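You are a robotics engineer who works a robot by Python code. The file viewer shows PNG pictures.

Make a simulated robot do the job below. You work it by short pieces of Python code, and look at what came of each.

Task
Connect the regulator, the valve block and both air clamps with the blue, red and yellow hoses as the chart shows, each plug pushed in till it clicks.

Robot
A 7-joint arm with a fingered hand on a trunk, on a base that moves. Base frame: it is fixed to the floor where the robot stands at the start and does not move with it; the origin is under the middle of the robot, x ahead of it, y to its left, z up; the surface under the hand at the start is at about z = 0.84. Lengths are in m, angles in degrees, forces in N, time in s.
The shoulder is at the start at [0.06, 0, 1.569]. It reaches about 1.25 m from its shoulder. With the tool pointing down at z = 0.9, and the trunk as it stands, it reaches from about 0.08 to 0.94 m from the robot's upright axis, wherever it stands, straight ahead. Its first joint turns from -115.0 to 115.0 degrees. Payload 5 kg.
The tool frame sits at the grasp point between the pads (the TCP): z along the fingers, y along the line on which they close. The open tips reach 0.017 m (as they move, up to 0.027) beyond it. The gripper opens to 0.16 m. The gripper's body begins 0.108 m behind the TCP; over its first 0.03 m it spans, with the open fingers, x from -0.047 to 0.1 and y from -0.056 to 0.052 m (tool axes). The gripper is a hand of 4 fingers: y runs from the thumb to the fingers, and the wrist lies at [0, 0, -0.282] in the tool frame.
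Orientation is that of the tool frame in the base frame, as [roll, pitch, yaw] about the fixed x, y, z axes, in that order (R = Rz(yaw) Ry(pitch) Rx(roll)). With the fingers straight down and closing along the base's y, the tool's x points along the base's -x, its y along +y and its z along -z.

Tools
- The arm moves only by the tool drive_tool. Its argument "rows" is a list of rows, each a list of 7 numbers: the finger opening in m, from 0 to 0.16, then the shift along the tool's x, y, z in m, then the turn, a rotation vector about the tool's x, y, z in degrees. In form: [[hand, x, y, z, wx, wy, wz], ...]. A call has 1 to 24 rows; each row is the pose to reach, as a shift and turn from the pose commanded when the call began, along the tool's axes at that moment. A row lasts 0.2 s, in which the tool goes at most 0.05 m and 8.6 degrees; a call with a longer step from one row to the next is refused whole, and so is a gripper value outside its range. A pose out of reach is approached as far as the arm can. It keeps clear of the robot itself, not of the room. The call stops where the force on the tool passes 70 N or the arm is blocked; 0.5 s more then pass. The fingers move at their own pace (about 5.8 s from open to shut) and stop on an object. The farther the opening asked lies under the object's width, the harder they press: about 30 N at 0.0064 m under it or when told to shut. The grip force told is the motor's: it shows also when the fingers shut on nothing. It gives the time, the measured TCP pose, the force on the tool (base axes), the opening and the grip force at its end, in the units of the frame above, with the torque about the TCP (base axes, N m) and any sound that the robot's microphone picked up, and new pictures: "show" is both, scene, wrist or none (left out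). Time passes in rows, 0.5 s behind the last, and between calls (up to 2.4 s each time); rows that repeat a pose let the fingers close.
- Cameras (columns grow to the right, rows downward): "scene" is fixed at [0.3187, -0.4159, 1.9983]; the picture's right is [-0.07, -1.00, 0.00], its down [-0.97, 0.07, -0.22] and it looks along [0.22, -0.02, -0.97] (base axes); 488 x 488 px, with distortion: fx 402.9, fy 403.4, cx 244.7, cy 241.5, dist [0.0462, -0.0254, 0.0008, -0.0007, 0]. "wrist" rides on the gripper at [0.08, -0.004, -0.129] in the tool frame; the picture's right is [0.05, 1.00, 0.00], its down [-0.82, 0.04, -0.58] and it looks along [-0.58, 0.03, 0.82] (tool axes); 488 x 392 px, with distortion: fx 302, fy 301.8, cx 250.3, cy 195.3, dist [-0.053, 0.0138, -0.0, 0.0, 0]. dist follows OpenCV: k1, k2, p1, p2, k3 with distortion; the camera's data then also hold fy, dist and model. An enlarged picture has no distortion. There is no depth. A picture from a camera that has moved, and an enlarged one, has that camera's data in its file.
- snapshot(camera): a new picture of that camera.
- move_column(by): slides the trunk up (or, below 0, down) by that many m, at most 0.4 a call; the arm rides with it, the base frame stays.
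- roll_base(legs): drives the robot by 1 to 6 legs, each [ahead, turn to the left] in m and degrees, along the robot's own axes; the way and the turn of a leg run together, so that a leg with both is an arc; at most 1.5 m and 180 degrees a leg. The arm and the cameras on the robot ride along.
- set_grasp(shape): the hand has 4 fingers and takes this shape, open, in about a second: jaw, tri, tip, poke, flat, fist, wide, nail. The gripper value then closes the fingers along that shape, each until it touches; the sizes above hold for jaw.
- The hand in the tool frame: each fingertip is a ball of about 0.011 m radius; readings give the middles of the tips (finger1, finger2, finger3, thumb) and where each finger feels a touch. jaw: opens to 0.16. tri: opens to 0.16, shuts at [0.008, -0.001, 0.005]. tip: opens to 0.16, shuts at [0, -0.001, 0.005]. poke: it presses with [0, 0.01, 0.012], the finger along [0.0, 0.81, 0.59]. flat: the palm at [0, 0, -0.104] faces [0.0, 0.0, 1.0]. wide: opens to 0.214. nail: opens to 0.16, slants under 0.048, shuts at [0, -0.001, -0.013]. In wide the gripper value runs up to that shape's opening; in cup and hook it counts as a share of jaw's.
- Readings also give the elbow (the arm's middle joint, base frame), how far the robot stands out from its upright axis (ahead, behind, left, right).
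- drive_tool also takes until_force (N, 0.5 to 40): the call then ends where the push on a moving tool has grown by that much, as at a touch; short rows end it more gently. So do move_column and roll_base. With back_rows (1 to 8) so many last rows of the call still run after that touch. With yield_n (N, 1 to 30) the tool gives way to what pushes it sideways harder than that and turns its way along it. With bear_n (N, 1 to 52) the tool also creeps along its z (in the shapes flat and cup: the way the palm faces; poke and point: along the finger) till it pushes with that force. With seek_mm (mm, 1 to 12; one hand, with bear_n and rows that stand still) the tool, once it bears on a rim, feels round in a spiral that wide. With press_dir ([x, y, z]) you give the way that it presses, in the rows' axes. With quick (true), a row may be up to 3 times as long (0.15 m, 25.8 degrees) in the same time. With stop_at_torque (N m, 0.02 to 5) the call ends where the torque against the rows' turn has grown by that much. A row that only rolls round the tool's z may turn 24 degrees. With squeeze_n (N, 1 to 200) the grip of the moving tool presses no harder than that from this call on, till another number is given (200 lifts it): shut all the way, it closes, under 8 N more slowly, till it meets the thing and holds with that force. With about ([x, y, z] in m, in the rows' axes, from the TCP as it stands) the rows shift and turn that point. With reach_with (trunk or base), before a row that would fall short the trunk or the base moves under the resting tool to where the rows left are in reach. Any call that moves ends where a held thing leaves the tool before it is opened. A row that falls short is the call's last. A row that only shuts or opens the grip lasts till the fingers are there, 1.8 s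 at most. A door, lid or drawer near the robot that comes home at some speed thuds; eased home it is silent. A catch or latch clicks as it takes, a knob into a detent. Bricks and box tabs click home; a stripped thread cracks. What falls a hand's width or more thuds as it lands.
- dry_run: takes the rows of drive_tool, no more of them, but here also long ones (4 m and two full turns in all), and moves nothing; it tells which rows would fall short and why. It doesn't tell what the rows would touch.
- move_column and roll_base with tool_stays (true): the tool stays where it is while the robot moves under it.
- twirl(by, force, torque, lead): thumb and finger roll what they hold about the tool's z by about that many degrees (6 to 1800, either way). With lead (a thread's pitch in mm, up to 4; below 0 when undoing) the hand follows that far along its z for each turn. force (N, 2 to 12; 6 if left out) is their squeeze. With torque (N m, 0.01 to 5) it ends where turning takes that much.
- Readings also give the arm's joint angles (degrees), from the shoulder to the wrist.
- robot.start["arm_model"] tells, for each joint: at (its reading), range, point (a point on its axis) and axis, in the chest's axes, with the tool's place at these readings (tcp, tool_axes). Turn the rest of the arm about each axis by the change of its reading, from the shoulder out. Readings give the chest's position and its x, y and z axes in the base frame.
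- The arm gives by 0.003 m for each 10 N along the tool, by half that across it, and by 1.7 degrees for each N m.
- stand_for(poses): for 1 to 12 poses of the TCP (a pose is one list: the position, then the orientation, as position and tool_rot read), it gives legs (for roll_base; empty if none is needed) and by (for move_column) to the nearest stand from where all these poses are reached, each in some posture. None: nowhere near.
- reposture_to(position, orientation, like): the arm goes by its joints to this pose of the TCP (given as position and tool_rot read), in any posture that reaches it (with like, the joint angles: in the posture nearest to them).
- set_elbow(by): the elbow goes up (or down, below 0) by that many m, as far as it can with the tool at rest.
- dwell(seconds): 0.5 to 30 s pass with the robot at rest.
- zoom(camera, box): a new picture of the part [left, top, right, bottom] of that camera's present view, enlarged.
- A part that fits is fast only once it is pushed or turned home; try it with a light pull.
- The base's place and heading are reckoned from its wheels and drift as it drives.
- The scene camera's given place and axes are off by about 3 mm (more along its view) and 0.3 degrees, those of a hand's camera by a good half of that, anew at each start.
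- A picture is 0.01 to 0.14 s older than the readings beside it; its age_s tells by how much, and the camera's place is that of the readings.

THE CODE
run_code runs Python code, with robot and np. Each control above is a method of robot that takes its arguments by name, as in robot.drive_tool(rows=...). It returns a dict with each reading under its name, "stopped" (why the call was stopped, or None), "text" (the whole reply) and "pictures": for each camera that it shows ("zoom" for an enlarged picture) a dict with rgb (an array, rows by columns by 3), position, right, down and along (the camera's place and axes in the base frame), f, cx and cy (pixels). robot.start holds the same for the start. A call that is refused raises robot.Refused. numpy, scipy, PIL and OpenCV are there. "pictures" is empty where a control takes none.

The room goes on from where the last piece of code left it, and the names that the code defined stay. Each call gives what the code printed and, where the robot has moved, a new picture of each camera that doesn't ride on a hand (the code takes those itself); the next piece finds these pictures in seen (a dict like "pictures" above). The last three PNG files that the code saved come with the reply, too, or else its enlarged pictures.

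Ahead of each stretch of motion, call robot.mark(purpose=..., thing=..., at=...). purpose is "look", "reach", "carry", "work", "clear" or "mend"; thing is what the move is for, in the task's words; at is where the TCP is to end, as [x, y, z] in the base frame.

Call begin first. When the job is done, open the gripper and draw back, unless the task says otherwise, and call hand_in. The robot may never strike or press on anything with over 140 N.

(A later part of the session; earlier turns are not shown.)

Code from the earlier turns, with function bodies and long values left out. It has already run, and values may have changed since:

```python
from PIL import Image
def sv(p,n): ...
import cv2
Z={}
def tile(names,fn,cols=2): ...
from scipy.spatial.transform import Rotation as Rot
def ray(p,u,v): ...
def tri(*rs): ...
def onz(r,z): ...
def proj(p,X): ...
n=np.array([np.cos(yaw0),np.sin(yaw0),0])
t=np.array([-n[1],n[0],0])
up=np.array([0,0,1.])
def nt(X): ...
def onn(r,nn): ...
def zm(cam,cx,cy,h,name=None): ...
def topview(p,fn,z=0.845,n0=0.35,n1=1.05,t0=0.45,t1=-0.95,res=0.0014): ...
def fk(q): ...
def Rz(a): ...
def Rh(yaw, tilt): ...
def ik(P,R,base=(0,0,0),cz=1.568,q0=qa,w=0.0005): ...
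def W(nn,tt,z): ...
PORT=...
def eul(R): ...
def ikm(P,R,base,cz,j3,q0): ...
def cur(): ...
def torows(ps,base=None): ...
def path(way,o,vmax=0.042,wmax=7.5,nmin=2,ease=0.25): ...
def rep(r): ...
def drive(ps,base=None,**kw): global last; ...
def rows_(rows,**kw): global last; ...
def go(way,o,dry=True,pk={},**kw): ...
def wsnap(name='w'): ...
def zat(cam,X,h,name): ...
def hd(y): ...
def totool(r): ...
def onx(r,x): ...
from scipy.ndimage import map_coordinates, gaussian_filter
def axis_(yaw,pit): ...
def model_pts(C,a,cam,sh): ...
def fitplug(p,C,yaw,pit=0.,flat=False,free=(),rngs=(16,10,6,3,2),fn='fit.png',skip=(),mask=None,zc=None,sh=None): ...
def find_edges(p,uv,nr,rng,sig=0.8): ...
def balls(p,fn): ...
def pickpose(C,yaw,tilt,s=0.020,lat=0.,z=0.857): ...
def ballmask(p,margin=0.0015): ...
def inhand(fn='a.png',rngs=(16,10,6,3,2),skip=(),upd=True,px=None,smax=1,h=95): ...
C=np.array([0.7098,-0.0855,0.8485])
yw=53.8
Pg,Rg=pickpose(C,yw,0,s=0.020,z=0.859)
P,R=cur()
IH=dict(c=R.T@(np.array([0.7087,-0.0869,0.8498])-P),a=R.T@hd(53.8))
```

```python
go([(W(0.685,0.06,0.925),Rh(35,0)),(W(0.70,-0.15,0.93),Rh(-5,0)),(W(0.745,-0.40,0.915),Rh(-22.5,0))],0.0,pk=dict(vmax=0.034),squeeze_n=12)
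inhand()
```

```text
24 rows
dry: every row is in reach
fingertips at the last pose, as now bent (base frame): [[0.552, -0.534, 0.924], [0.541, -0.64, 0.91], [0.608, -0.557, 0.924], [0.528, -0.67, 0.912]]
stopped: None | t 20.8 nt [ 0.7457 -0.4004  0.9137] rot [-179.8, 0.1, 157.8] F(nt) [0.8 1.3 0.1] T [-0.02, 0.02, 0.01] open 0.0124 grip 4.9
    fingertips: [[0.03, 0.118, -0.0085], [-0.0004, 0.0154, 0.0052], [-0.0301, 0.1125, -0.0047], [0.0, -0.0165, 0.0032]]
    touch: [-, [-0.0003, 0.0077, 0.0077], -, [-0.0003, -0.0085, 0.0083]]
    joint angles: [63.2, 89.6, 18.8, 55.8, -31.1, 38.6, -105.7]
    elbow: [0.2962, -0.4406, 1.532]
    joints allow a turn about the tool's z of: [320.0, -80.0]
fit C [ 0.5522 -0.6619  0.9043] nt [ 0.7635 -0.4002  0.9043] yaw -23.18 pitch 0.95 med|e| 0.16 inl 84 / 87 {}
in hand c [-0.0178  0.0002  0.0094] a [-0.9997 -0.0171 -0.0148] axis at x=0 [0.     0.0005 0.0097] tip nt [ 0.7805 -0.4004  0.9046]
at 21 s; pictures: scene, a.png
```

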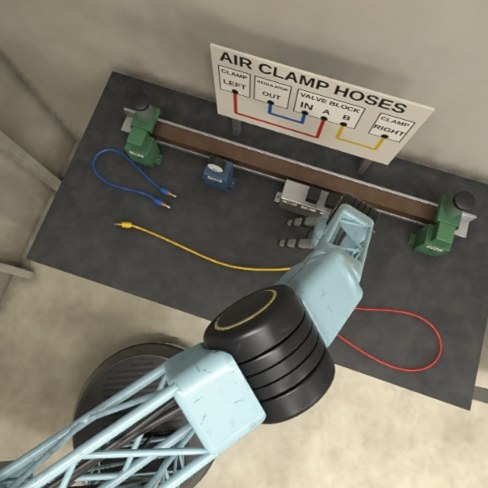

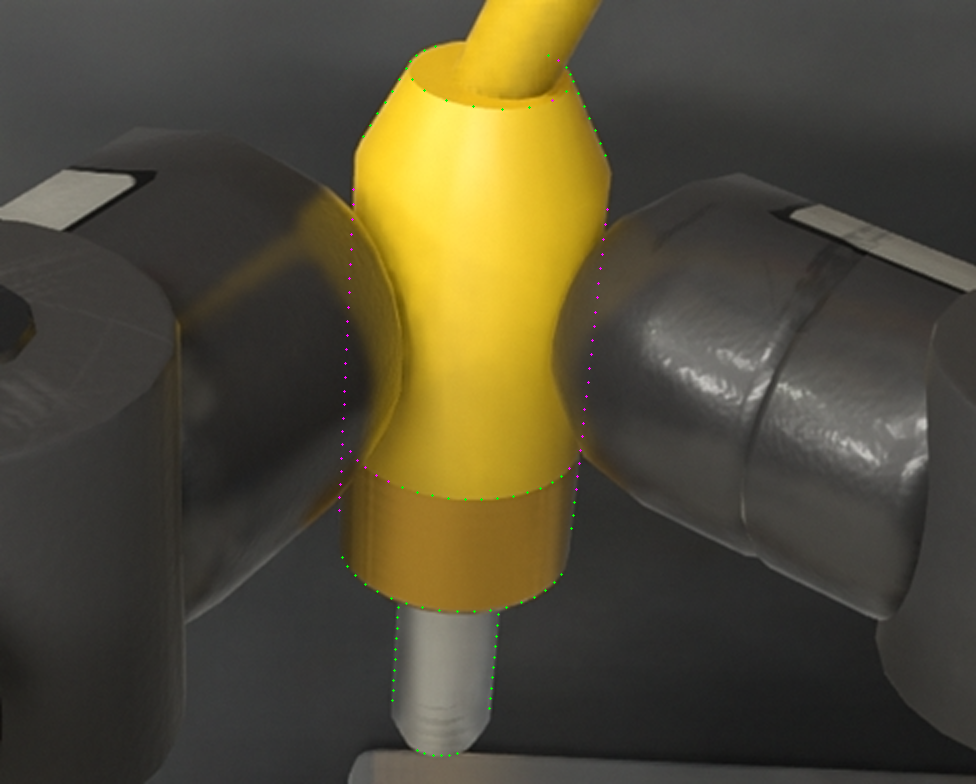

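```python
def fithole(p,X0,fn=None,nrm=None,r0=0.0043):
    # dark ellipse nearest to the predicted place; returns centre pixel and the radius at that range
    g=cv2.GaussianBlur(p['rgb'].max(2).astype(np.float32),(0,0),1.0);u0=proj(p,X0);D=np.linalg.norm(X0-p['position']);rp=r0*p['f']/D
    best=None
    for th in np.arange(20,130,4):
        cs,_=cv2.findContours((g<th).astype(np.uint8),cv2.RETR_LIST,cv2.CHAIN_APPROX_NONE)
        for c in cs:
            A=cv2.contourArea(c)
            if len(c)<12 or not(0.25*np.pi*rp*rp<A<2.2*np.pi*rp*rp): continue
            el=cv2.fitEllipse(c);q=A/(np.pi*el[1][0]*el[1][1]/4)
            if abs(q-1)<0.015 and (best is None or A>best[0]): best=(A,el)
    if best is None: print('no hole');return None
    el=best[1];uv=np.array(el[0])
    if fn:
        im=p['rgb'].copy();cv2.ellipse(im,el,(0,255,0),1);Z[fn]={'rgb':im}
    return uv,el
HR={}
wsnap()
for k in('B','A','IN'):
    p=zat('wrist',PORT[k],66,'h'+k);f=fithole(p,PORT[k],'o'+k)
    if f is not None:
        HR.setdefault(k,[]).append(ray(p,*f[0]));print(k,f[1],nt(onz(HR[k][-1],0.885)),nt(onn(HR[k][-1],0.8355)))
    else: Z['o'+k]=p
tile(['w','oB','oA','oIN'],'a.png')
for k,nm in(('B','wV'),('A','wV'),('IN','wV')):
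    uv={'IN':(381,177.5),'A':(260.5,139),'B':(135,98.5)}[k]
    if k in HR: X,e=tri(HR[k][-1],ray(Z[nm],*uv));print(k,nt(X),e)
```

```text
B ((245.7208709716797, 194.5738067626953), (48.762855529785156, 66.92269134521484), 99.93103790283203) [ 0.8354 -0.3781  0.885 ] [ 0.8355 -0.378   0.8849]
A ((246.99942016601562, 192.5904541015625), (53.00283432006836, 80.13761901855469), 112.51235961914062) [ 0.8352 -0.3228  0.885 ] [ 0.8355 -0.3227  0.8847]
no hole
B [ 0.8343 -0.3781  0.8855] [0.0004 0.0004]
A [ 0.835  -0.3228  0.8847] [0.0003 0.0003]
at 21 s; pictures: a.png
```

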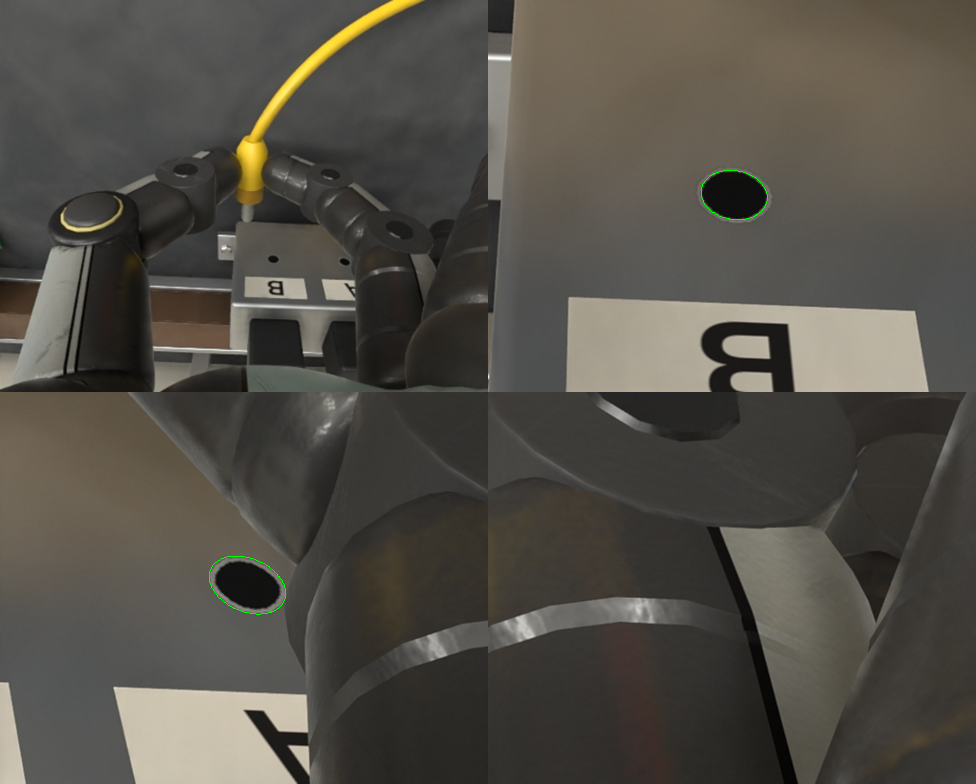

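```python
last=robot.roll_base(legs=[[0,-85],[0.21,0]],tool_stays=True);print(last['text'])
inhand(fn='b.png')
for k in('B','A'):
    p=zat('wrist',PORT[k],66,'h'+k);f=fithole(p,PORT[k],'o'+k)
    if f is not None:
        rr=ray(p,*f[0]);print(k,f[1],nt(onz(rr,0.885)),nt(onn(rr,0.8355)))
    else: Z['o'+k]=p
tile(['w','oB','oA'],'a.png')
```

```text
time_s: 37.9
position: [0.5188, -0.6613, 0.9151]
tool_rot: [179.9, 0.2, 156.3]
wrist_force: [-0.5, -0.3, 0.0]
ft_torque: [-0.03, 0.02, 0.02]
opening: 0.0124
grasp_force: 5.5
shape: tip
fingertips: [[0.03, 0.118, -0.0085], [-0.0004, 0.0154, 0.0052], [-0.0301, 0.1125, -0.0047], [0.0, -0.0165, 0.0032]]
touch: [-, [-0.0004, 0.0069, 0.008], -, [-0.0001, -0.0076, 0.0079]]
joint angles: [-35.8, 78.5, 13.5, 90.6, -50.0, 17.1, -64.3]
elbow: [0.3514, -0.6361, 1.6246]
trunk travel left (down, up): [-0.925, 0.065]
robot x, y, heading: [0.0183, -0.2035, -85.6]
stands out: [0.571, 0.31, 0.559, 0.35]
chest position: [0.0173, -0.2039, 1.5702]
chest axes: [[0.0809, -0.9967, 0.0001], [0.9967, 0.0809, -0.0003], [0.0003, 0.0001, 1.0]]
fit C [ 0.5353 -0.668   0.9036] nt [ 0.7502 -0.4123  0.9036] yaw -24.31 pitch 0.66 med|e| 0.20 inl 81 / 85 {}
in hand c [-0.0177  0.0005  0.0116] a [-0.9999 -0.0106 -0.0081] axis at x=0 [0.     0.0006 0.0117] tip nt [ 0.7671 -0.4129  0.9038]
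B ((117.05138397216797, 133.34463500976562), (48.9384651184082, 66.29589080810547), 99.17870330810547) [ 0.824 -0.396  0.885] [ 0.8355 -0.3947  0.8745]
A ((129.35499572753906, 140.08404541015625), (52.92664337158203, 78.83971405029297), 111.74854278564453) [ 0.8252 -0.341   0.885 ] [ 0.8355 -0.3366  0.8757]
at 38 s; pictures: scene, b.png, a.png
```

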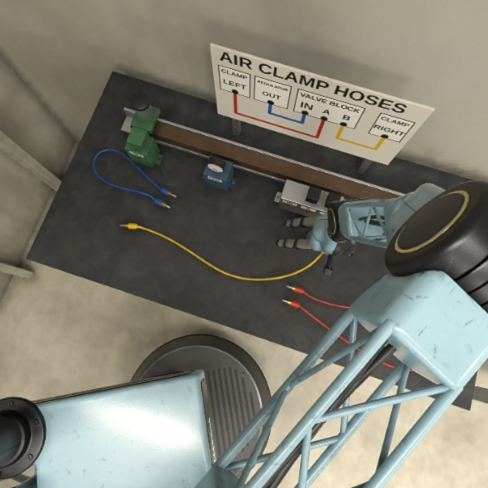

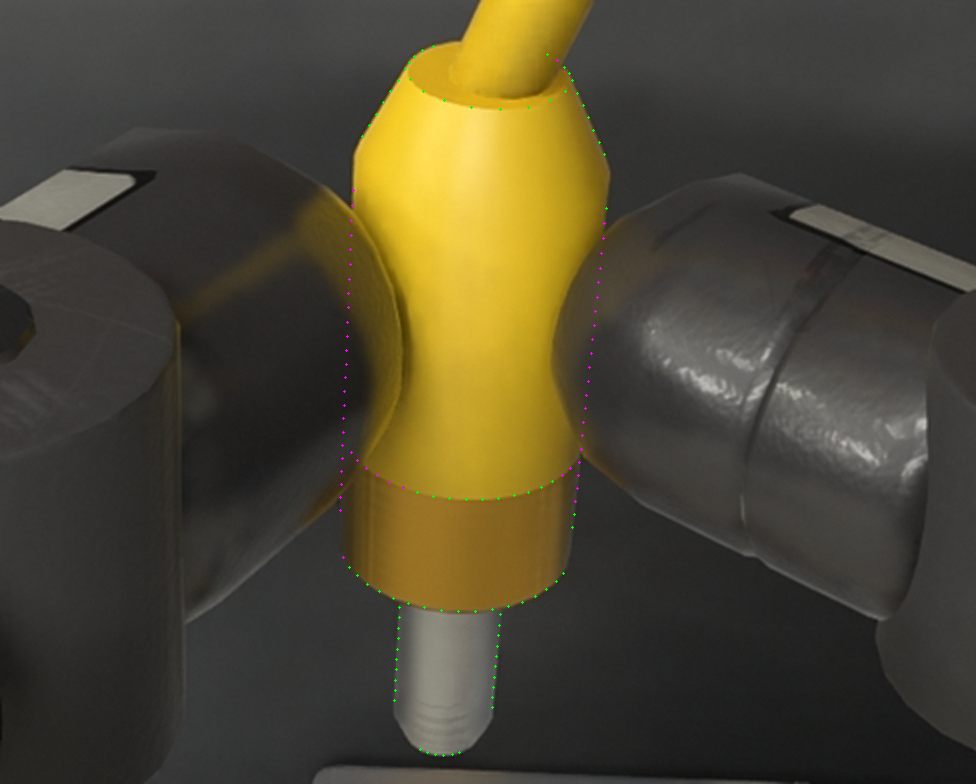

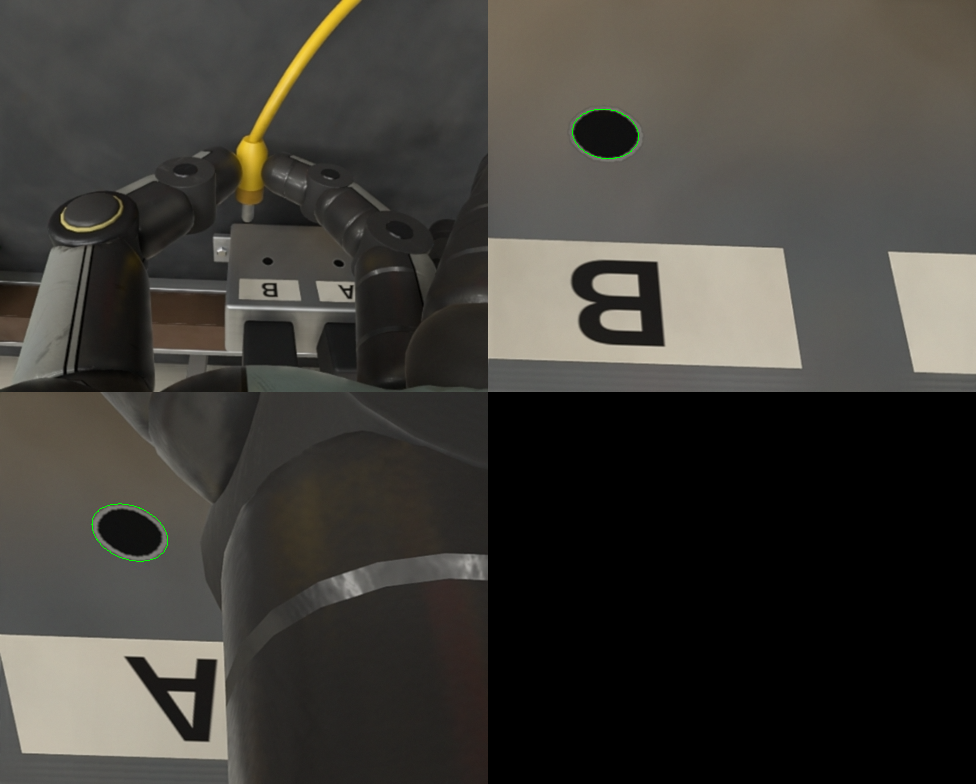

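```python
n0,t0=n.copy(),t.copy()
def W0_(nn,tt,z): return n0*nn+t0*tt+up*z
def nt0(X): return np.array([X@n0,X@t0,X[2]])
Bnew=W0_(0.824,-0.396,0)
PY=-22.5-1.4;n=hd(PY);t=hd(PY+90);ORG=Bnew-n*0.8354+t*0.3781
def W(nn,tt,z): return ORG+n*nn+t*tt+up*z
def nt(X): X=np.array(X)-ORG;return np.array([X@n,X@t,X[2]])
def ntv(X): X=np.array(X);return np.array([X@n,X@t,X[2]])
def s2r(X): return W(*nt0(X))
PORT={k:s2r(v) for k,v in PORT.items()}
def rep(r):
    P,R=cur()
    print('t',r['time_s'],'nt',nt(P),'rot',r['tool_rot'],'F(nt)',ntv(r['wrist_force']).round(1),'T',ntv(r['ft_torque']).round(2),'open',r['opening'],'grip',r['grasp_force'])
    for l in r['text'].split('\n'):
        k=l.split(':')[0]
        if k=='mean force': print('    mean F(nt)',ntv(r[k]).round(2))
        elif k not in ('time_s','position','tool_rot','wrist_force','ft_torque','opening','grasp_force','shape','trunk travel left (down, up)','stands out','chest position','chest axes','robot x, y, heading','elbow') and not k.startswith('joints allow'): print('   ',l)
def topview(p,fn,z=0.845,na=0.35,nb=1.05,ta=0.45,tb=-0.95,res=0.0014):
    ns=np.arange(nb,na,-res);ts=np.arange(ta,tb,-res)
    N,T=np.meshgrid(ns,ts,indexing='ij')
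    uv=proj(p,N[...,None]*n0+T[...,None]*t0+z*up)
    im=cv2.remap(p['rgb'],uv[0].astype(np.float32),uv[1].astype(np.float32),cv2.INTER_CUBIC).copy()
    for a in np.arange(np.ceil(na*10)/10,nb,0.1):
        r=int((nb-a)/res);cv2.line(im,(0,r),(12,r),(255,255,255),1);cv2.putText(im,'%.1f'%a,(14,r+4),0,0.4,(255,255,255))
    for a in np.arange(np.ceil(tb*10)/10,ta,0.1):
        c=int((ta-a)/res);cv2.line(im,(c,0),(c,12),(255,0,255),1);cv2.putText(im,'%.1f'%a,(c-12,24),0,0.4,(255,0,255))
    Image.fromarray(im).save(fn)
def align(Rn):
    a=Rn@IH['a'];v=np.cross(a,n);s=np.linalg.norm(v)
    return Rot.from_rotvec(v/max(s,1e-9)*np.arctan2(s,a@n)).as_matrix()@Rn
def inspose(H,depth,Rn,al=True):   # pin tip 'depth' past the face
    R=align(Rn) if al else Rn
    return H+n*depth-R@(IH['c']+0.017*IH['a']),R
def seehole(k,h=66):
    p=zat('wrist',PORT[k],h,'h');f=fithole(p,PORT[k],'oh')
    if f is None: Z['oh']=p;return None
    rr=ray(p,*f[0]);X=onz(rr,0.885);print('hole',k,np.round(f[1][1],1),'on z',nt(X),'on n',nt(rr[0]+rr[1]*(0.8354-nt(rr[0])[0])/(rr[1]@n)));return X
IH['c'][2]=0.0103
Pp,Rp=inspose(PORT['R'],-0.014,Rh(PY,0))
go([(W(0.755,-0.62,0.903),Rp),(Pp,Rp)],0.0,pk=dict(vmax=0.032))
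inhand(fn='b.png');H=seehole('R');tile(['w','oh'],'a.png')
```

```text
13 rows
dry: every row is in reach
fingertips at the last pose, as now bent (base frame): [[0.459, -0.821, 0.904], [0.446, -0.927, 0.89], [0.512, -0.849, 0.9], [0.433, -0.956, 0.892]]
t 40.8 nt [ 0.7866 -0.6864  0.8953] rot [-179.9, -0.2, 156.7] F(nt) [ 0.1 -0.8 -0.9] T [ 0.   -0.01 -0.01] open 0.0124 grip 5.0
    fingertips: [[0.03, 0.118, -0.0085], [-0.0004, 0.0154, 0.0052], [-0.0301, 0.1125, -0.0047], [0.0, -0.0165, 0.0032]]
    touch: [-, [0.0007, 0.0069, 0.0084], -, [0.0001, -0.0085, 0.0078]]
    joint angles: [-13.4, 92.9, 28.1, 55.7, -46.1, 40.9, -102.2]
fit C [ 0.456  -0.9496  0.8849] nt [ 0.8036 -0.6858  0.8849] yaw -24.37 pitch 0.22 med|e| 0.18 inl 82 / 82 {}
in hand c [-0.017   0.0005  0.0103] a [-0.9998 -0.0187 -0.0073] axis at x=0 [0.     0.0008 0.0104] tip nt [ 0.8206 -0.6859  0.885 ]
hole R [64.3 92.2] on z [ 0.8369 -0.6849  0.885 ] on n [ 0.8354 -0.685   0.8866]
at 41 s; pictures: scene, b.png, a.png
```

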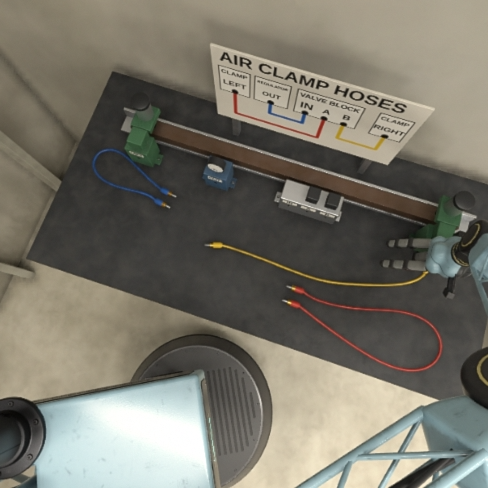

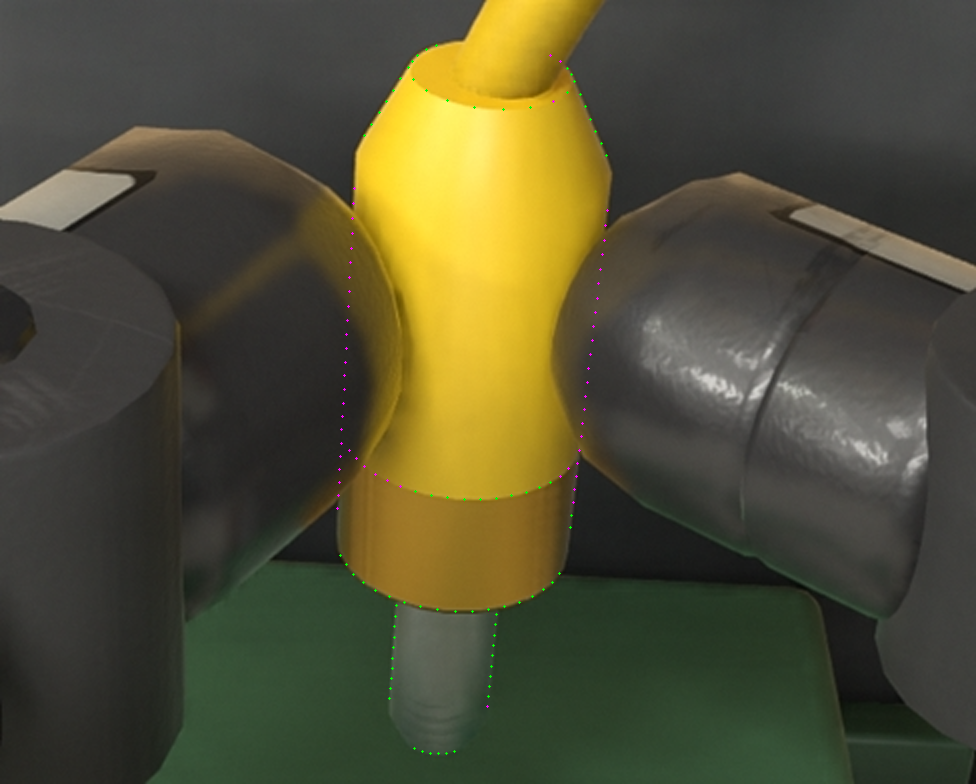

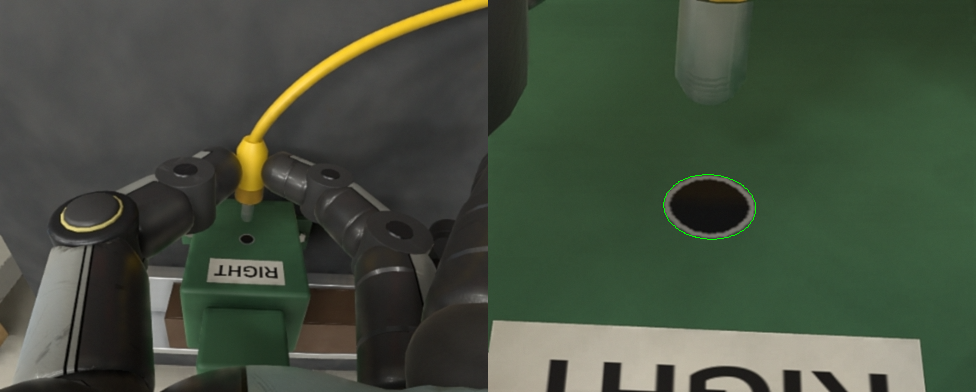

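```python
PORT['R']=W(0.8364,-0.6849,0.8855)
P,R=cur()
robot.mark(purpose='work',thing='yellow plug into the right clamp',at=[float(x) for x in inspose(PORT['R'],0.017,R,False)[0]])
drive([(*inspose(PORT['R'],d,R,False),0.0) for d in(-0.011,-0.007,-0.004,-0.002,0,0.002,0.004,0.006,0.008,0.010,0.012,0.014,0.016,0.018)],until_force=4)
inhand(fn='b.png',skip=('tip','pin'),upd=False,rngs=(10,6,3,2));zm('wrist',250,205,66,'w1');tile(['w','w1'],'a.png')
```

```text
t 44.2 nt [ 0.8153 -0.6821  0.8964] rot [-179.8, -0.1, 156.7] F(nt) [ 0.6 -1.1  1.6] T [-0.01 -0.04  0.01] open 0.0065 grip 5.6
    fingertips: [[0.0298, 0.1126, -0.0043], [-0.0002, 0.0104, 0.0038], [-0.0298, 0.111, -0.0041], [-0.0001, -0.0137, 0.0038]]
    touch: [-, [-0.0022, 0.0051, 0.0124], -, [-0.0022, -0.006, 0.0112]]
    joint angles: [-15.8, 95.4, 29.6, 48.8, -44.8, 44.5, -104.2]
    stopped in row 14: the force on the tool changed by as much as was asked; the commanded pose now lies on the row's line, as far along as the tool got
fit C [ 0.4825 -0.9561  0.8891] nt [ 0.8304 -0.681   0.8891] yaw -22.59 pitch -3.63 med|e| 0.13 inl 6 / 7 {}
in hand c [-0.0151  0.001   0.0073] a [-0.998   0.0126  0.0615] axis at x=0 [0.     0.0008 0.0064] tip nt [ 0.8474 -0.6806  0.888 ]
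at 44 s; pictures: scene, b.png, a.png
```

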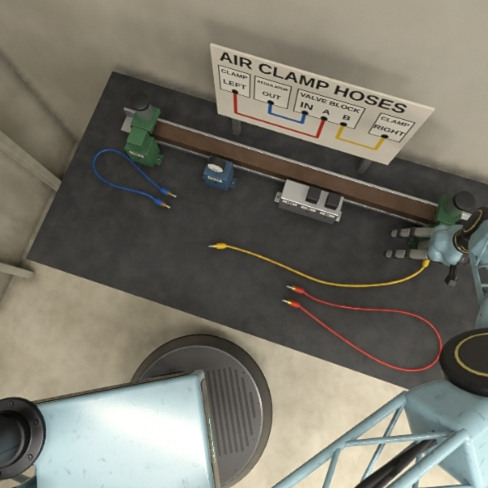

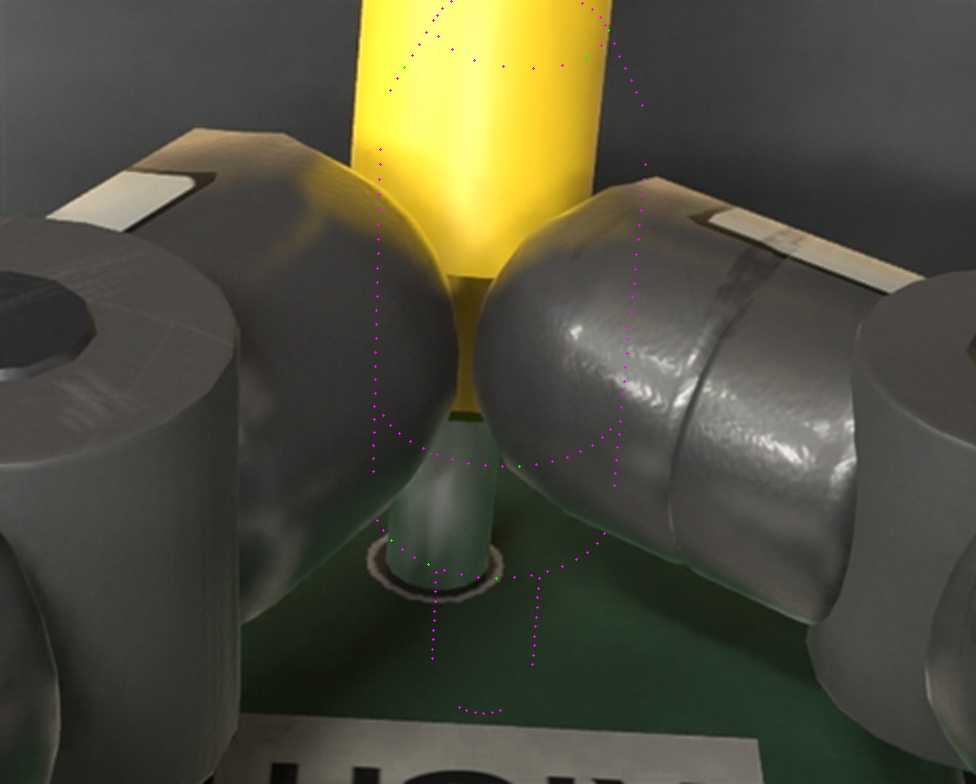

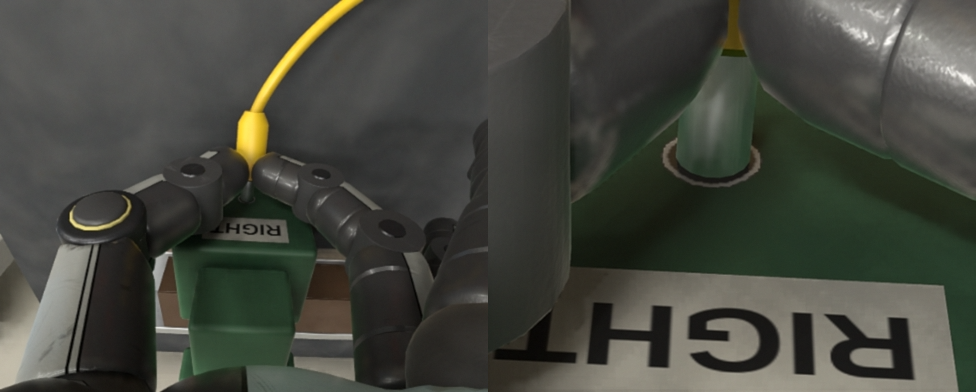

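```python
p=zm('wrist',251,158,115,'wq');P,R=cur()
Image.fromarray(cv2.resize(p['rgb'],None,fx=2,fy=2,interpolation=cv2.INTER_CUBIC)).save('c.png')
rr=ray(Z['w1'],712-488,161);print('hole',nt(onz(rr,0.885)))
bm=ballmask(p)
for pit in(0,8,15):
    a=axis_(np.radians(PY),np.radians(pit));rb=ray(Z['w'],255.5,115)
    # centre of the back face lies on that ray, axis through the hole
    Hh=onz(rr,0.8853);B,_=tri(rb,(Hh,a));a=(Hh-B)/np.linalg.norm(Hh-B)
    o=fitplug(p,B+0.035*a,np.degrees(np.arctan2(a[1],a[0])),pit,fn='a.png' if pit==8 else None,skip=('tip',),mask=lambda X,uv:bm(X,uv)&((X-Hh)@n<-0.001),rngs=(10,6,4,3,2))
    print('tip',nt(o[0]+0.017*axis_(*np.radians(o[1:3]))))
zm('scene',428,256,50,'s1');zm('scene',415,250,90,'s2');tile(['s1','s2'],'b.png')
print(last['text'])
```

```text
hole [ 0.839  -0.6843  0.885 ]
fit C [ 0.4763 -0.9567  0.8826] nt [ 0.825  -0.684   0.8826] yaw -25.38 pitch 16.11 med|e| 0.08 inl 52 / 56 {}
tip [ 0.8414 -0.6844  0.8874]
fit C [ 0.4763 -0.9567  0.8827] nt [ 0.825  -0.684   0.8827] yaw -25.38 pitch 16.11 med|e| 0.08 inl 52 / 56 {}
tip [ 0.8414 -0.6844  0.8874]
fit C [ 0.4763 -0.9567  0.8827] nt [ 0.825  -0.684   0.8827] yaw -25.38 pitch 16.15 med|e| 0.08 inl 52 / 56 {}
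tip [ 0.8414 -0.6844  0.8874]
time_s: 44.2
position: [0.4682, -0.951, 0.8964]
tool_rot: [-179.8, -0.1, 156.7]
wrist_force: [0.1, -1.2, 1.6]
ft_torque: [-0.02, -0.03, 0.01]
opening: 0.0065
grasp_force: 5.6
shape: tip
fingertips: [[0.0298, 0.1126, -0.0043], [-0.0002, 0.0104, 0.0038], [-0.0298, 0.111, -0.0041], [-0.0001, -0.0137, 0.0038]]
touch: [-, [-0.0022, 0.0051, 0.0124], -, [-0.0022, -0.006, 0.0112]]
joint angles: [-15.8, 95.4, 29.6, 48.8, -44.8, 44.5, -104.2]
elbow: [0.2145, -0.7175, 1.4865]
joints allow a turn about the tool's z of: [310.0, -70.0]
trunk travel left (down, up): [-0.925, 0.065]
robot x, y, heading: [0.0183, -0.2035, -85.6]
stands out: [0.854, 0.31, 0.484, 0.35]
chest position: [0.0171, -0.2041, 1.5702]
chest axes: [[0.081, -0.9967, -0.0001], [0.9967, 0.081, -0.0002], [0.0002, -0.0001, 1.0]]
stopped in row 14: the force on the tool changed by as much as was asked; the commanded pose now lies on the row's line, as far along as the tool got
at 44 s; pictures: c.png, a.png, b.png
```

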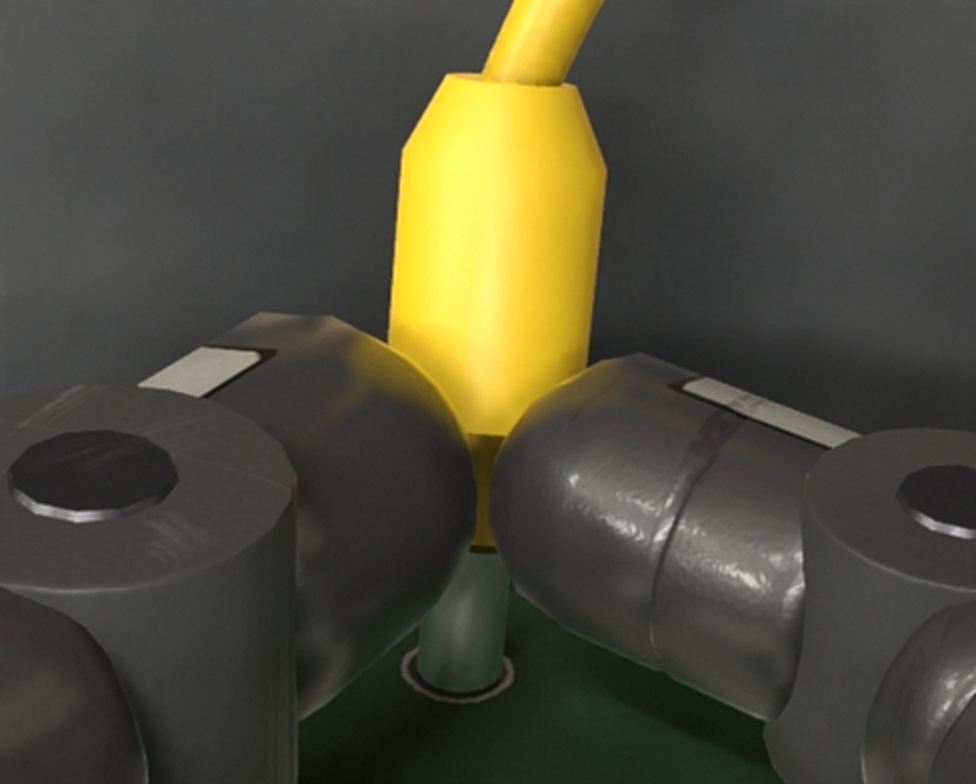

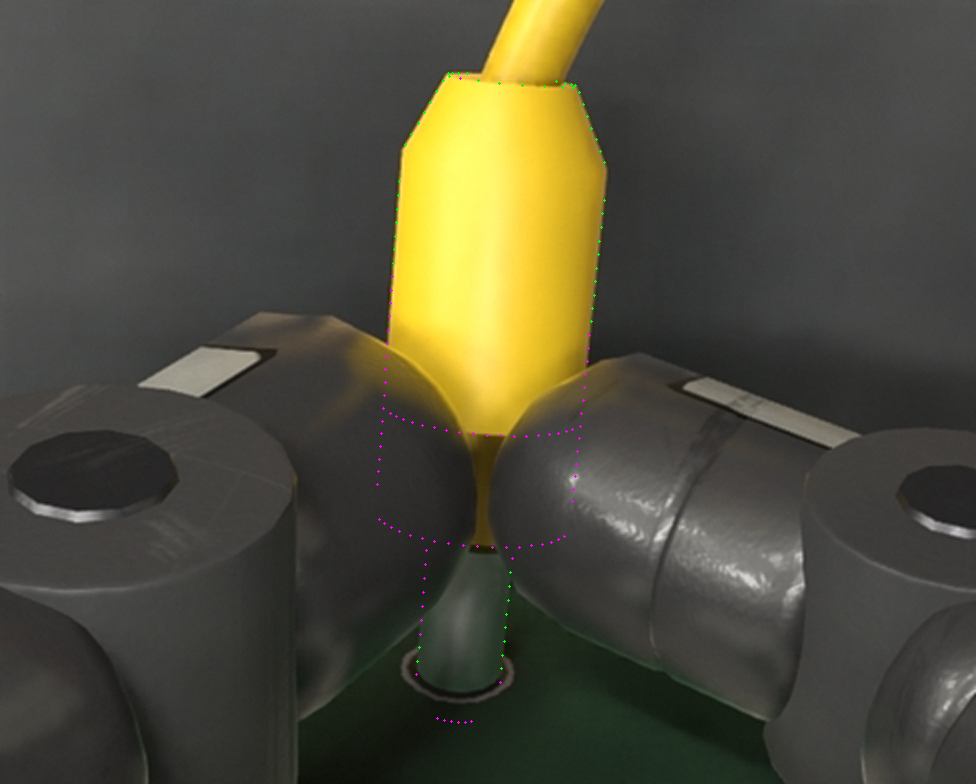

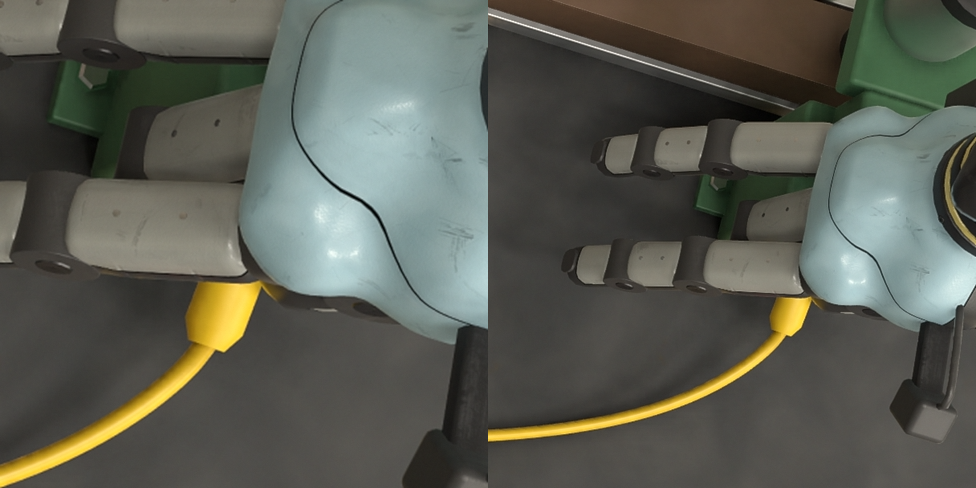

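```python
P,R=cur();print('cam in tool',R.T@(Z['w']['position']-P),R.T@Z['w']['right'],R.T@Z['w']['down'],R.T@Z['w']['along'])
s_=robot.snapshot(camera='wrist');print(s_['text']);print({k:v for k,v in s_['pictures']['wrist'].items() if k!='rgb'})
print(Z['wq']['position'],Z['w']['position'])
print(robot.dry_run(rows=[[0.0,0,0,0,0,0,0]])['text'])
print([(P+R@np.array(f)).round(4) for f in last['fingertips']])
```

```text
cam in tool [ 0.0786 -0.0059 -0.1294] [ 0.0536  0.9985 -0.0007] [-0.8153  0.0435 -0.5775] [-0.5766  0.0315  0.8165]
taken
{'position': array([ 0.3941, -0.925 ,  1.026 ]), 'right': array([ 0.3456,  0.9384, -0.0027]), 'down': array([ 0.7677, -0.2811,  0.5759]), 'along': array([ 0.5396, -0.2011, -0.8176]), 'f': 302.0, 'cx': 250.3, 'cy': 195.3, 'fy': 301.8, 'dist': array([-0.053 ,  0.0138, -0.    ,  0.    ,  0.    ]), 'model': 'radial', 'age_s': 0.038}
[ 0.3941 -0.925   1.026 ] [ 0.3941 -0.925   1.026 ]
every row is in reach
fingertips at the last pose, as now bent (base frame): [[0.485, -0.838, 0.9], [0.472, -0.943, 0.892], [0.54, -0.862, 0.899], [0.463, -0.965, 0.892]]
[array([ 0.4854, -0.8358,  0.9004]), array([ 0.4725, -0.9415,  0.8926]), array([ 0.5395, -0.8608,  0.9001]), array([ 0.4629, -0.9636,  0.8926])]
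at 44 s; pictures: scene
```

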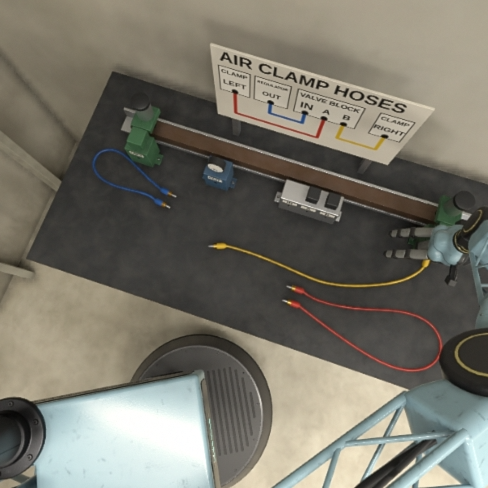

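```python
Rct=Rot.from_matrix(np.array([[0.0527,0.9986,-0.0011],[-0.8154,0.0424,-0.5773],[-0.5765,0.0313,0.8166]]).T).as_matrix();pct=np.array([0.080,-0.0043,-0.129])
def campose(p):
    R=Rot.from_matrix(np.array([p['right'],p['down'],p['along']]).T).as_matrix()@Rct.T;return p['position']-R@pct,R
_cc={}
def cur():
    if _cc.get('r') is not last: _cc['r']=last;_cc['p']=campose(wsnap())
    return _cc['p'][0].copy(),_cc['p'][1].copy()
def meas(): return np.array(last['position'],float),Rot.from_euler('xyz',last['tool_rot'],degrees=True).as_matrix()
def cmdpos():
    P,R=cur();o=[]
    for k in range(4):
        d=np.ones(3)*0.00025*k
        f=np.array(robot.dry_run(rows=[[0.02,*map(float,R.T@d),0,0,0]])['fingertips at the last pose, as now bent (base frame)'])
        o.append(np.mean([f[i]-d-R@np.array(last['fingertips'][i]) for i in(1,3)],0))
    return np.mean(o,0)
print('cam',nt(cur()[0]),'meas',nt(meas()[0]),'cmd',nt(cmdpos()))
print('pinch centre',onx(ray(Z['wq'],485/2,500/2),0.0),onx(ray(Z['wp'],467/2,355/2),0.0),onx(ray(Z['wp'],478/2,355/2),0.0))
for k in('h','hB','w1','w2'): print(k,nt(campose(Z[k])[0]),eul(campose(Z[k])[1]))
balls(Z['wp'],'a.png')
```

```text
cam [ 0.8168 -0.6837  0.8969] meas [ 0.8153 -0.6821  0.8964] cmd [ 0.8159 -0.6835  0.8954]
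pinch centre [0.     0.0002 0.0035] [0.     0.0002 0.0037] [0.     0.0008 0.0038]
h [ 0.7844 -0.6861  0.8957] [-179.8901   -0.1711  156.7401]
hB [ 0.7427 -0.3966  0.9141] [179.8933   0.143  156.2185]
w1 [ 0.8168 -0.6837  0.8969] [-179.7778   -0.09    156.7602]
w2 [0.6773 0.1769 0.9048] [ 179.9466   11.8403 -126.4532]
at 44 s; pictures: scene, a.png
```

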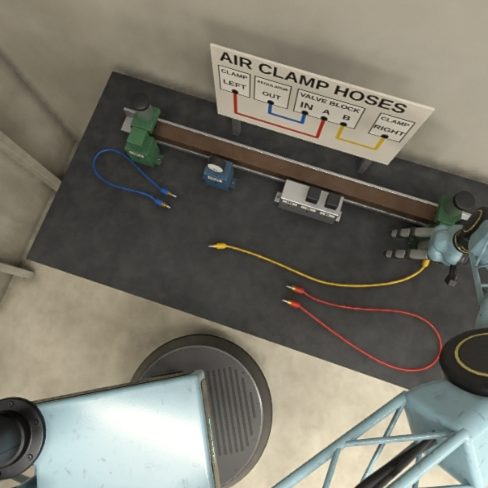

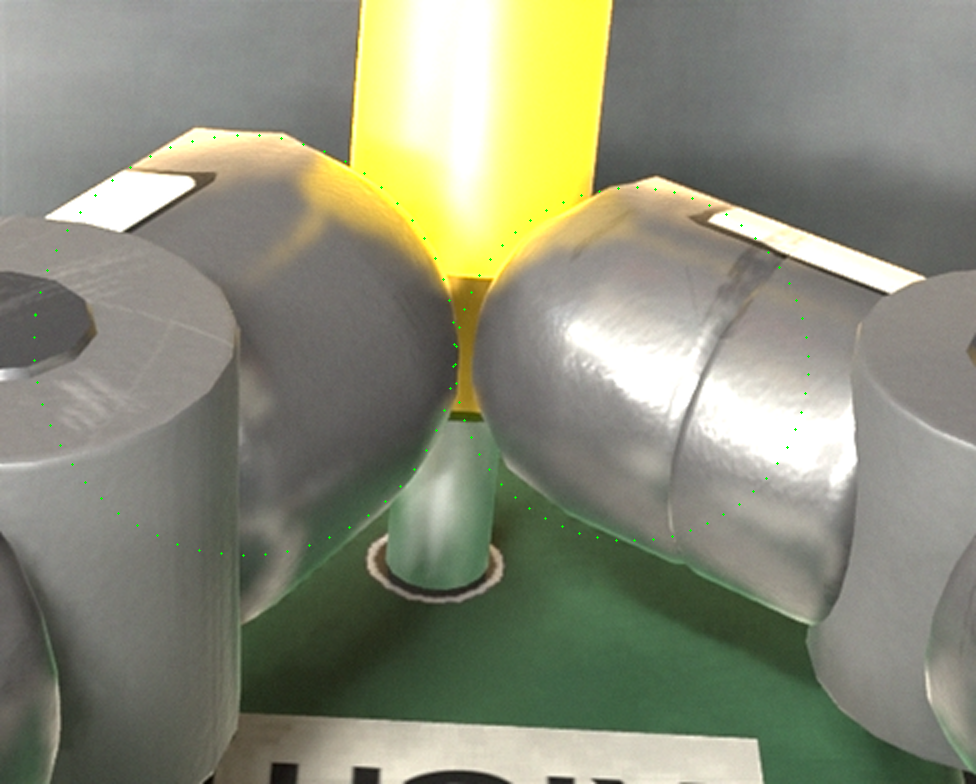

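```python
Rg=Rh(-25,20);Pg=W(0.8058,-0.6835,0.8772)-Rg@np.array([0,0.0004,0.003])
robot.mark(purpose='mend',thing='yellow plug slid in the pinch: grip its middle',at=[float(x) for x in Pg])
P,R=cur()
ps=[(P,R,0.022)]+path([(Pg,Rg)],0.024,nmin=3,wmax=8.4,ease=0.15)+[(Pg,Rg,0.024)]+[(Pg,Rg,0.006)]*3
drive(ps,squeeze_n=30)
P,R=cur();IH=dict(c=R.T@(W(0.825,-0.684,0.8827)-P),a=R.T@axis_(*np.radians([-25.4,16])))
def ballmask(p,margin=0.001):
    P,R=cur();cs=[(P+R@(np.array(last['fingertips'][k])+np.array([0.0004,0.0004,0.0002])),rr) for k,rr in((1,.011),(3,.013))]
    def m(X,uv):
        d=X-p['position'];d/=np.linalg.norm(d,axis=1)[:,None];ok=np.ones(len(X),bool)
        for c,rr in cs: ok&=np.linalg.norm(np.cross(d,c-p['position']),axis=1)>rr+margin
        return ok
    return m
inhand(fn='b.png',skip=('tip',),smax=0.011);zm('wrist',250,205,66,'w1');tile(['w','w1'],'a.png')
```

```text
t 48.6 nt [ 0.8036 -0.6837  0.8774] rot [179.8, 19.7, 154.7] F(nt) [ 0.7  0.3 -0.1] T [ 0.02 -0.01  0.02] open 0.0056 grip 0.0
    mean F(nt) [0.21 0.17 0.03]
    fingertips: [[0.0295, 0.1238, -0.0135], [0.0001, 0.0135, 0.0066], [-0.03, 0.125, -0.0155], [-0.0002, -0.0156, 0.0038]]
    joint angles: [-7.7, 92.0, 26.9, 66.9, -49.3, 14.0, -98.9]
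fit C [ 0.4687 -0.9544  0.8968] nt [ 0.8172 -0.685   0.8968] yaw 20.15 pitch 81.58 med|e| 0.17 inl 6 / 7 {}
in hand c [-0.0193 -0.0009 -0.0136] a [-0.4307  0.1068 -0.8962] axis at x=0 [ 0.     -0.0057  0.0266] tip nt [ 0.8189 -0.6832  0.9136]
at 49 s; pictures: scene, b.png, a.png
```

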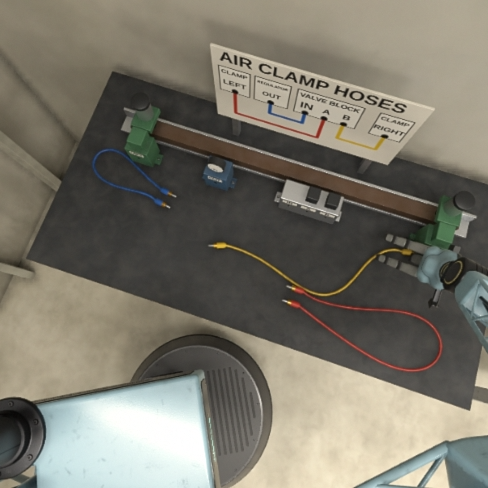

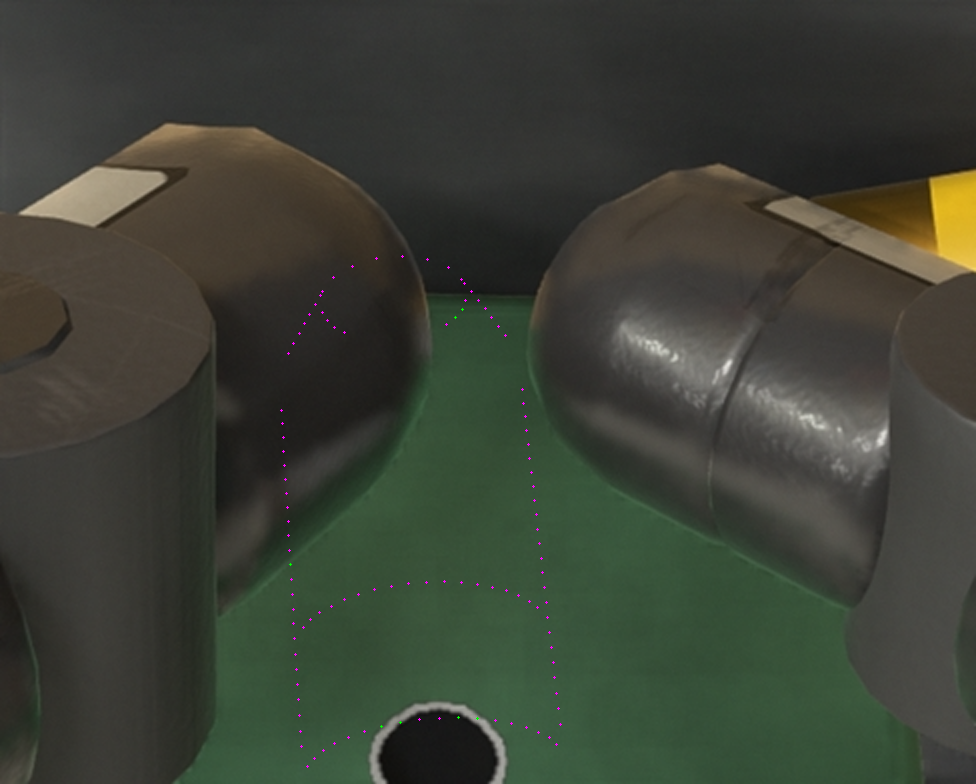

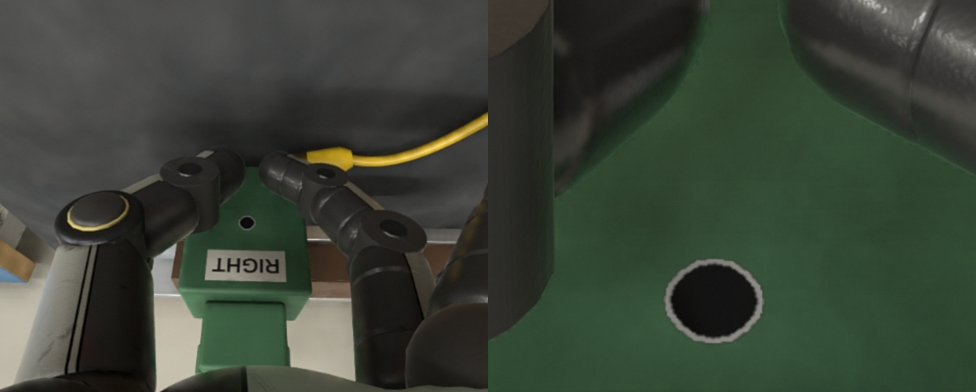

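```python
topview(seen['scene'],'b.png')
zm('scene',405,252,66,'s1');zm('wrist',320,160,66,'w2');tile(['s1','w2'],'a.png')
for uv in [(308,157),(351,158),(380,160),(410,155),(440,145),(470,128),(486,118)]:
    print(uv,nt(onz(ray(Z['w'],*uv),0.848 if uv[0]<360 else 0.844)))
H=seehole('R')
print('cam',nt(cur()[0]),'meas',nt(meas()[0]),'cmd',nt(cmdpos()))
```

```text
(308, 157) [ 0.8195 -0.6488  0.848 ]
(351, 158) [ 0.8192 -0.6226  0.848 ]
(380, 160) [ 0.8245 -0.6016  0.844 ]
(410, 155) [ 0.819  -0.5846  0.844 ]
(440, 145) [ 0.8095 -0.5704  0.844 ]
(470, 128) [ 0.7954 -0.5605  0.844 ]
(486, 118) [ 0.7879 -0.556   0.844 ]
hole R [ 86.5 100.4] on z [ 0.8362 -0.6847  0.885 ] on n [ 0.8354 -0.6847  0.8855]
cam [ 0.8036 -0.6837  0.8774] meas [ 0.8041 -0.6826  0.8775] cmd [ 0.8039 -0.6838  0.8784]
at 49 s; pictures: scene, b.png, a.png
```

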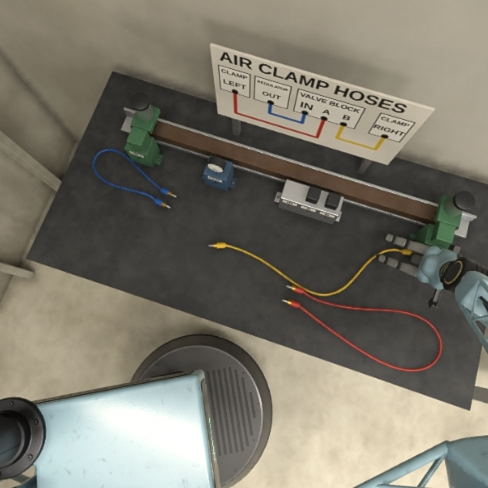

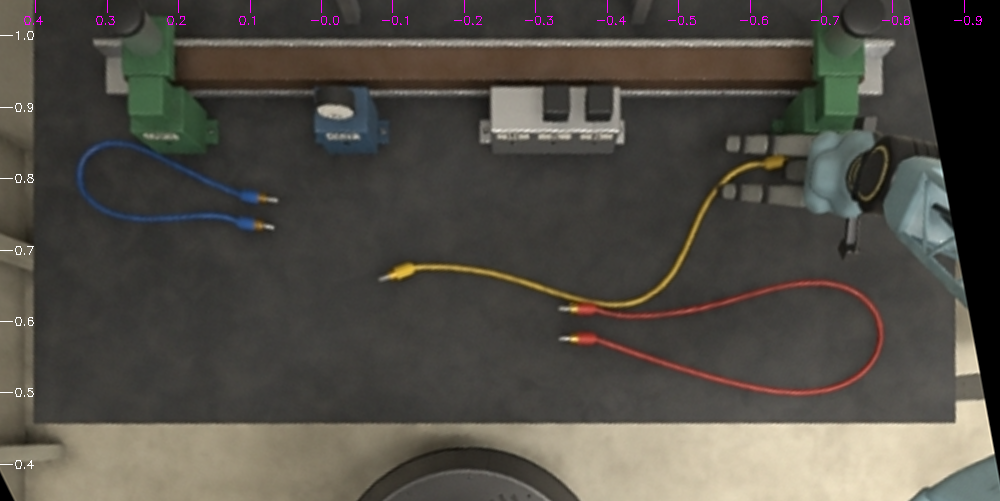

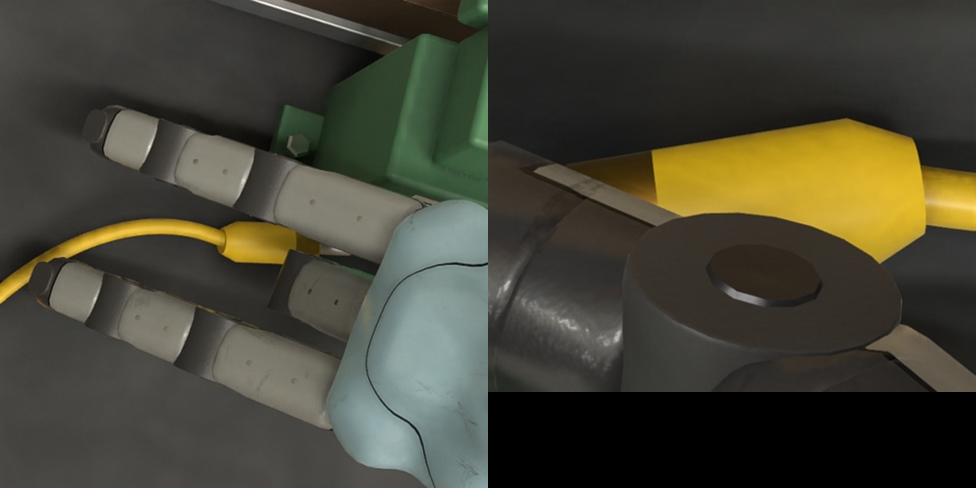

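```python
ps_=zm('scene',375,268,90,'s1')
def ymask(im):
    im=im.astype(int);return (im[...,0]>110)&(im[...,1]>80)&(im[...,2]<im[...,1]-40)&(im[...,1]>0.6*im[...,0])
from scipy.ndimage import distance_transform_edt as edt
m=ymask(ps_['rgb']);sd=edt(m)-edt(~m)
mw=ymask(Z['w']['rgb'])
for u in range(358,488,12):
    vs=np.nonzero(mw[:,u])[0]
    if not len(vs): continue
    rr=ray(Z['w'],u,vs.mean());zs=np.arange(0.835,0.875,0.0005)
    sc=[map_coordinates(sd,proj(ps_,W0_(*nt(onz(rr,z))))[::-1,None],order=1)[0] for z in zs]
    k=np.argmax(sc);print(u,nt(onz(rr,zs[k])),round(sc[k],1))
zm('scene',385,222,70,'s2');tile(['s1','s2'],'a.png')
```

```text
358 [ 0.8195 -0.6185  0.85  ] 4.8
370 [ 0.8191 -0.6113  0.85  ] 5.2
382 [ 0.8188 -0.604   0.85  ] 5.5
394 [ 0.8171 -0.5972  0.85  ] 5.6
406 [ 0.8146 -0.5907  0.8495] 5.6
418 [ 0.8119 -0.5843  0.8485] 5.6
430 [ 0.8083 -0.5786  0.848 ] 5.4
442 [ 0.8044 -0.5733  0.8475] 5.2
454 [ 0.8004 -0.568   0.8465] 5.8
466 [ 0.796  -0.5631  0.8455] 5.0
478 [ 0.7914 -0.5587  0.845 ] 0.9
at 49 s; pictures: a.png
```

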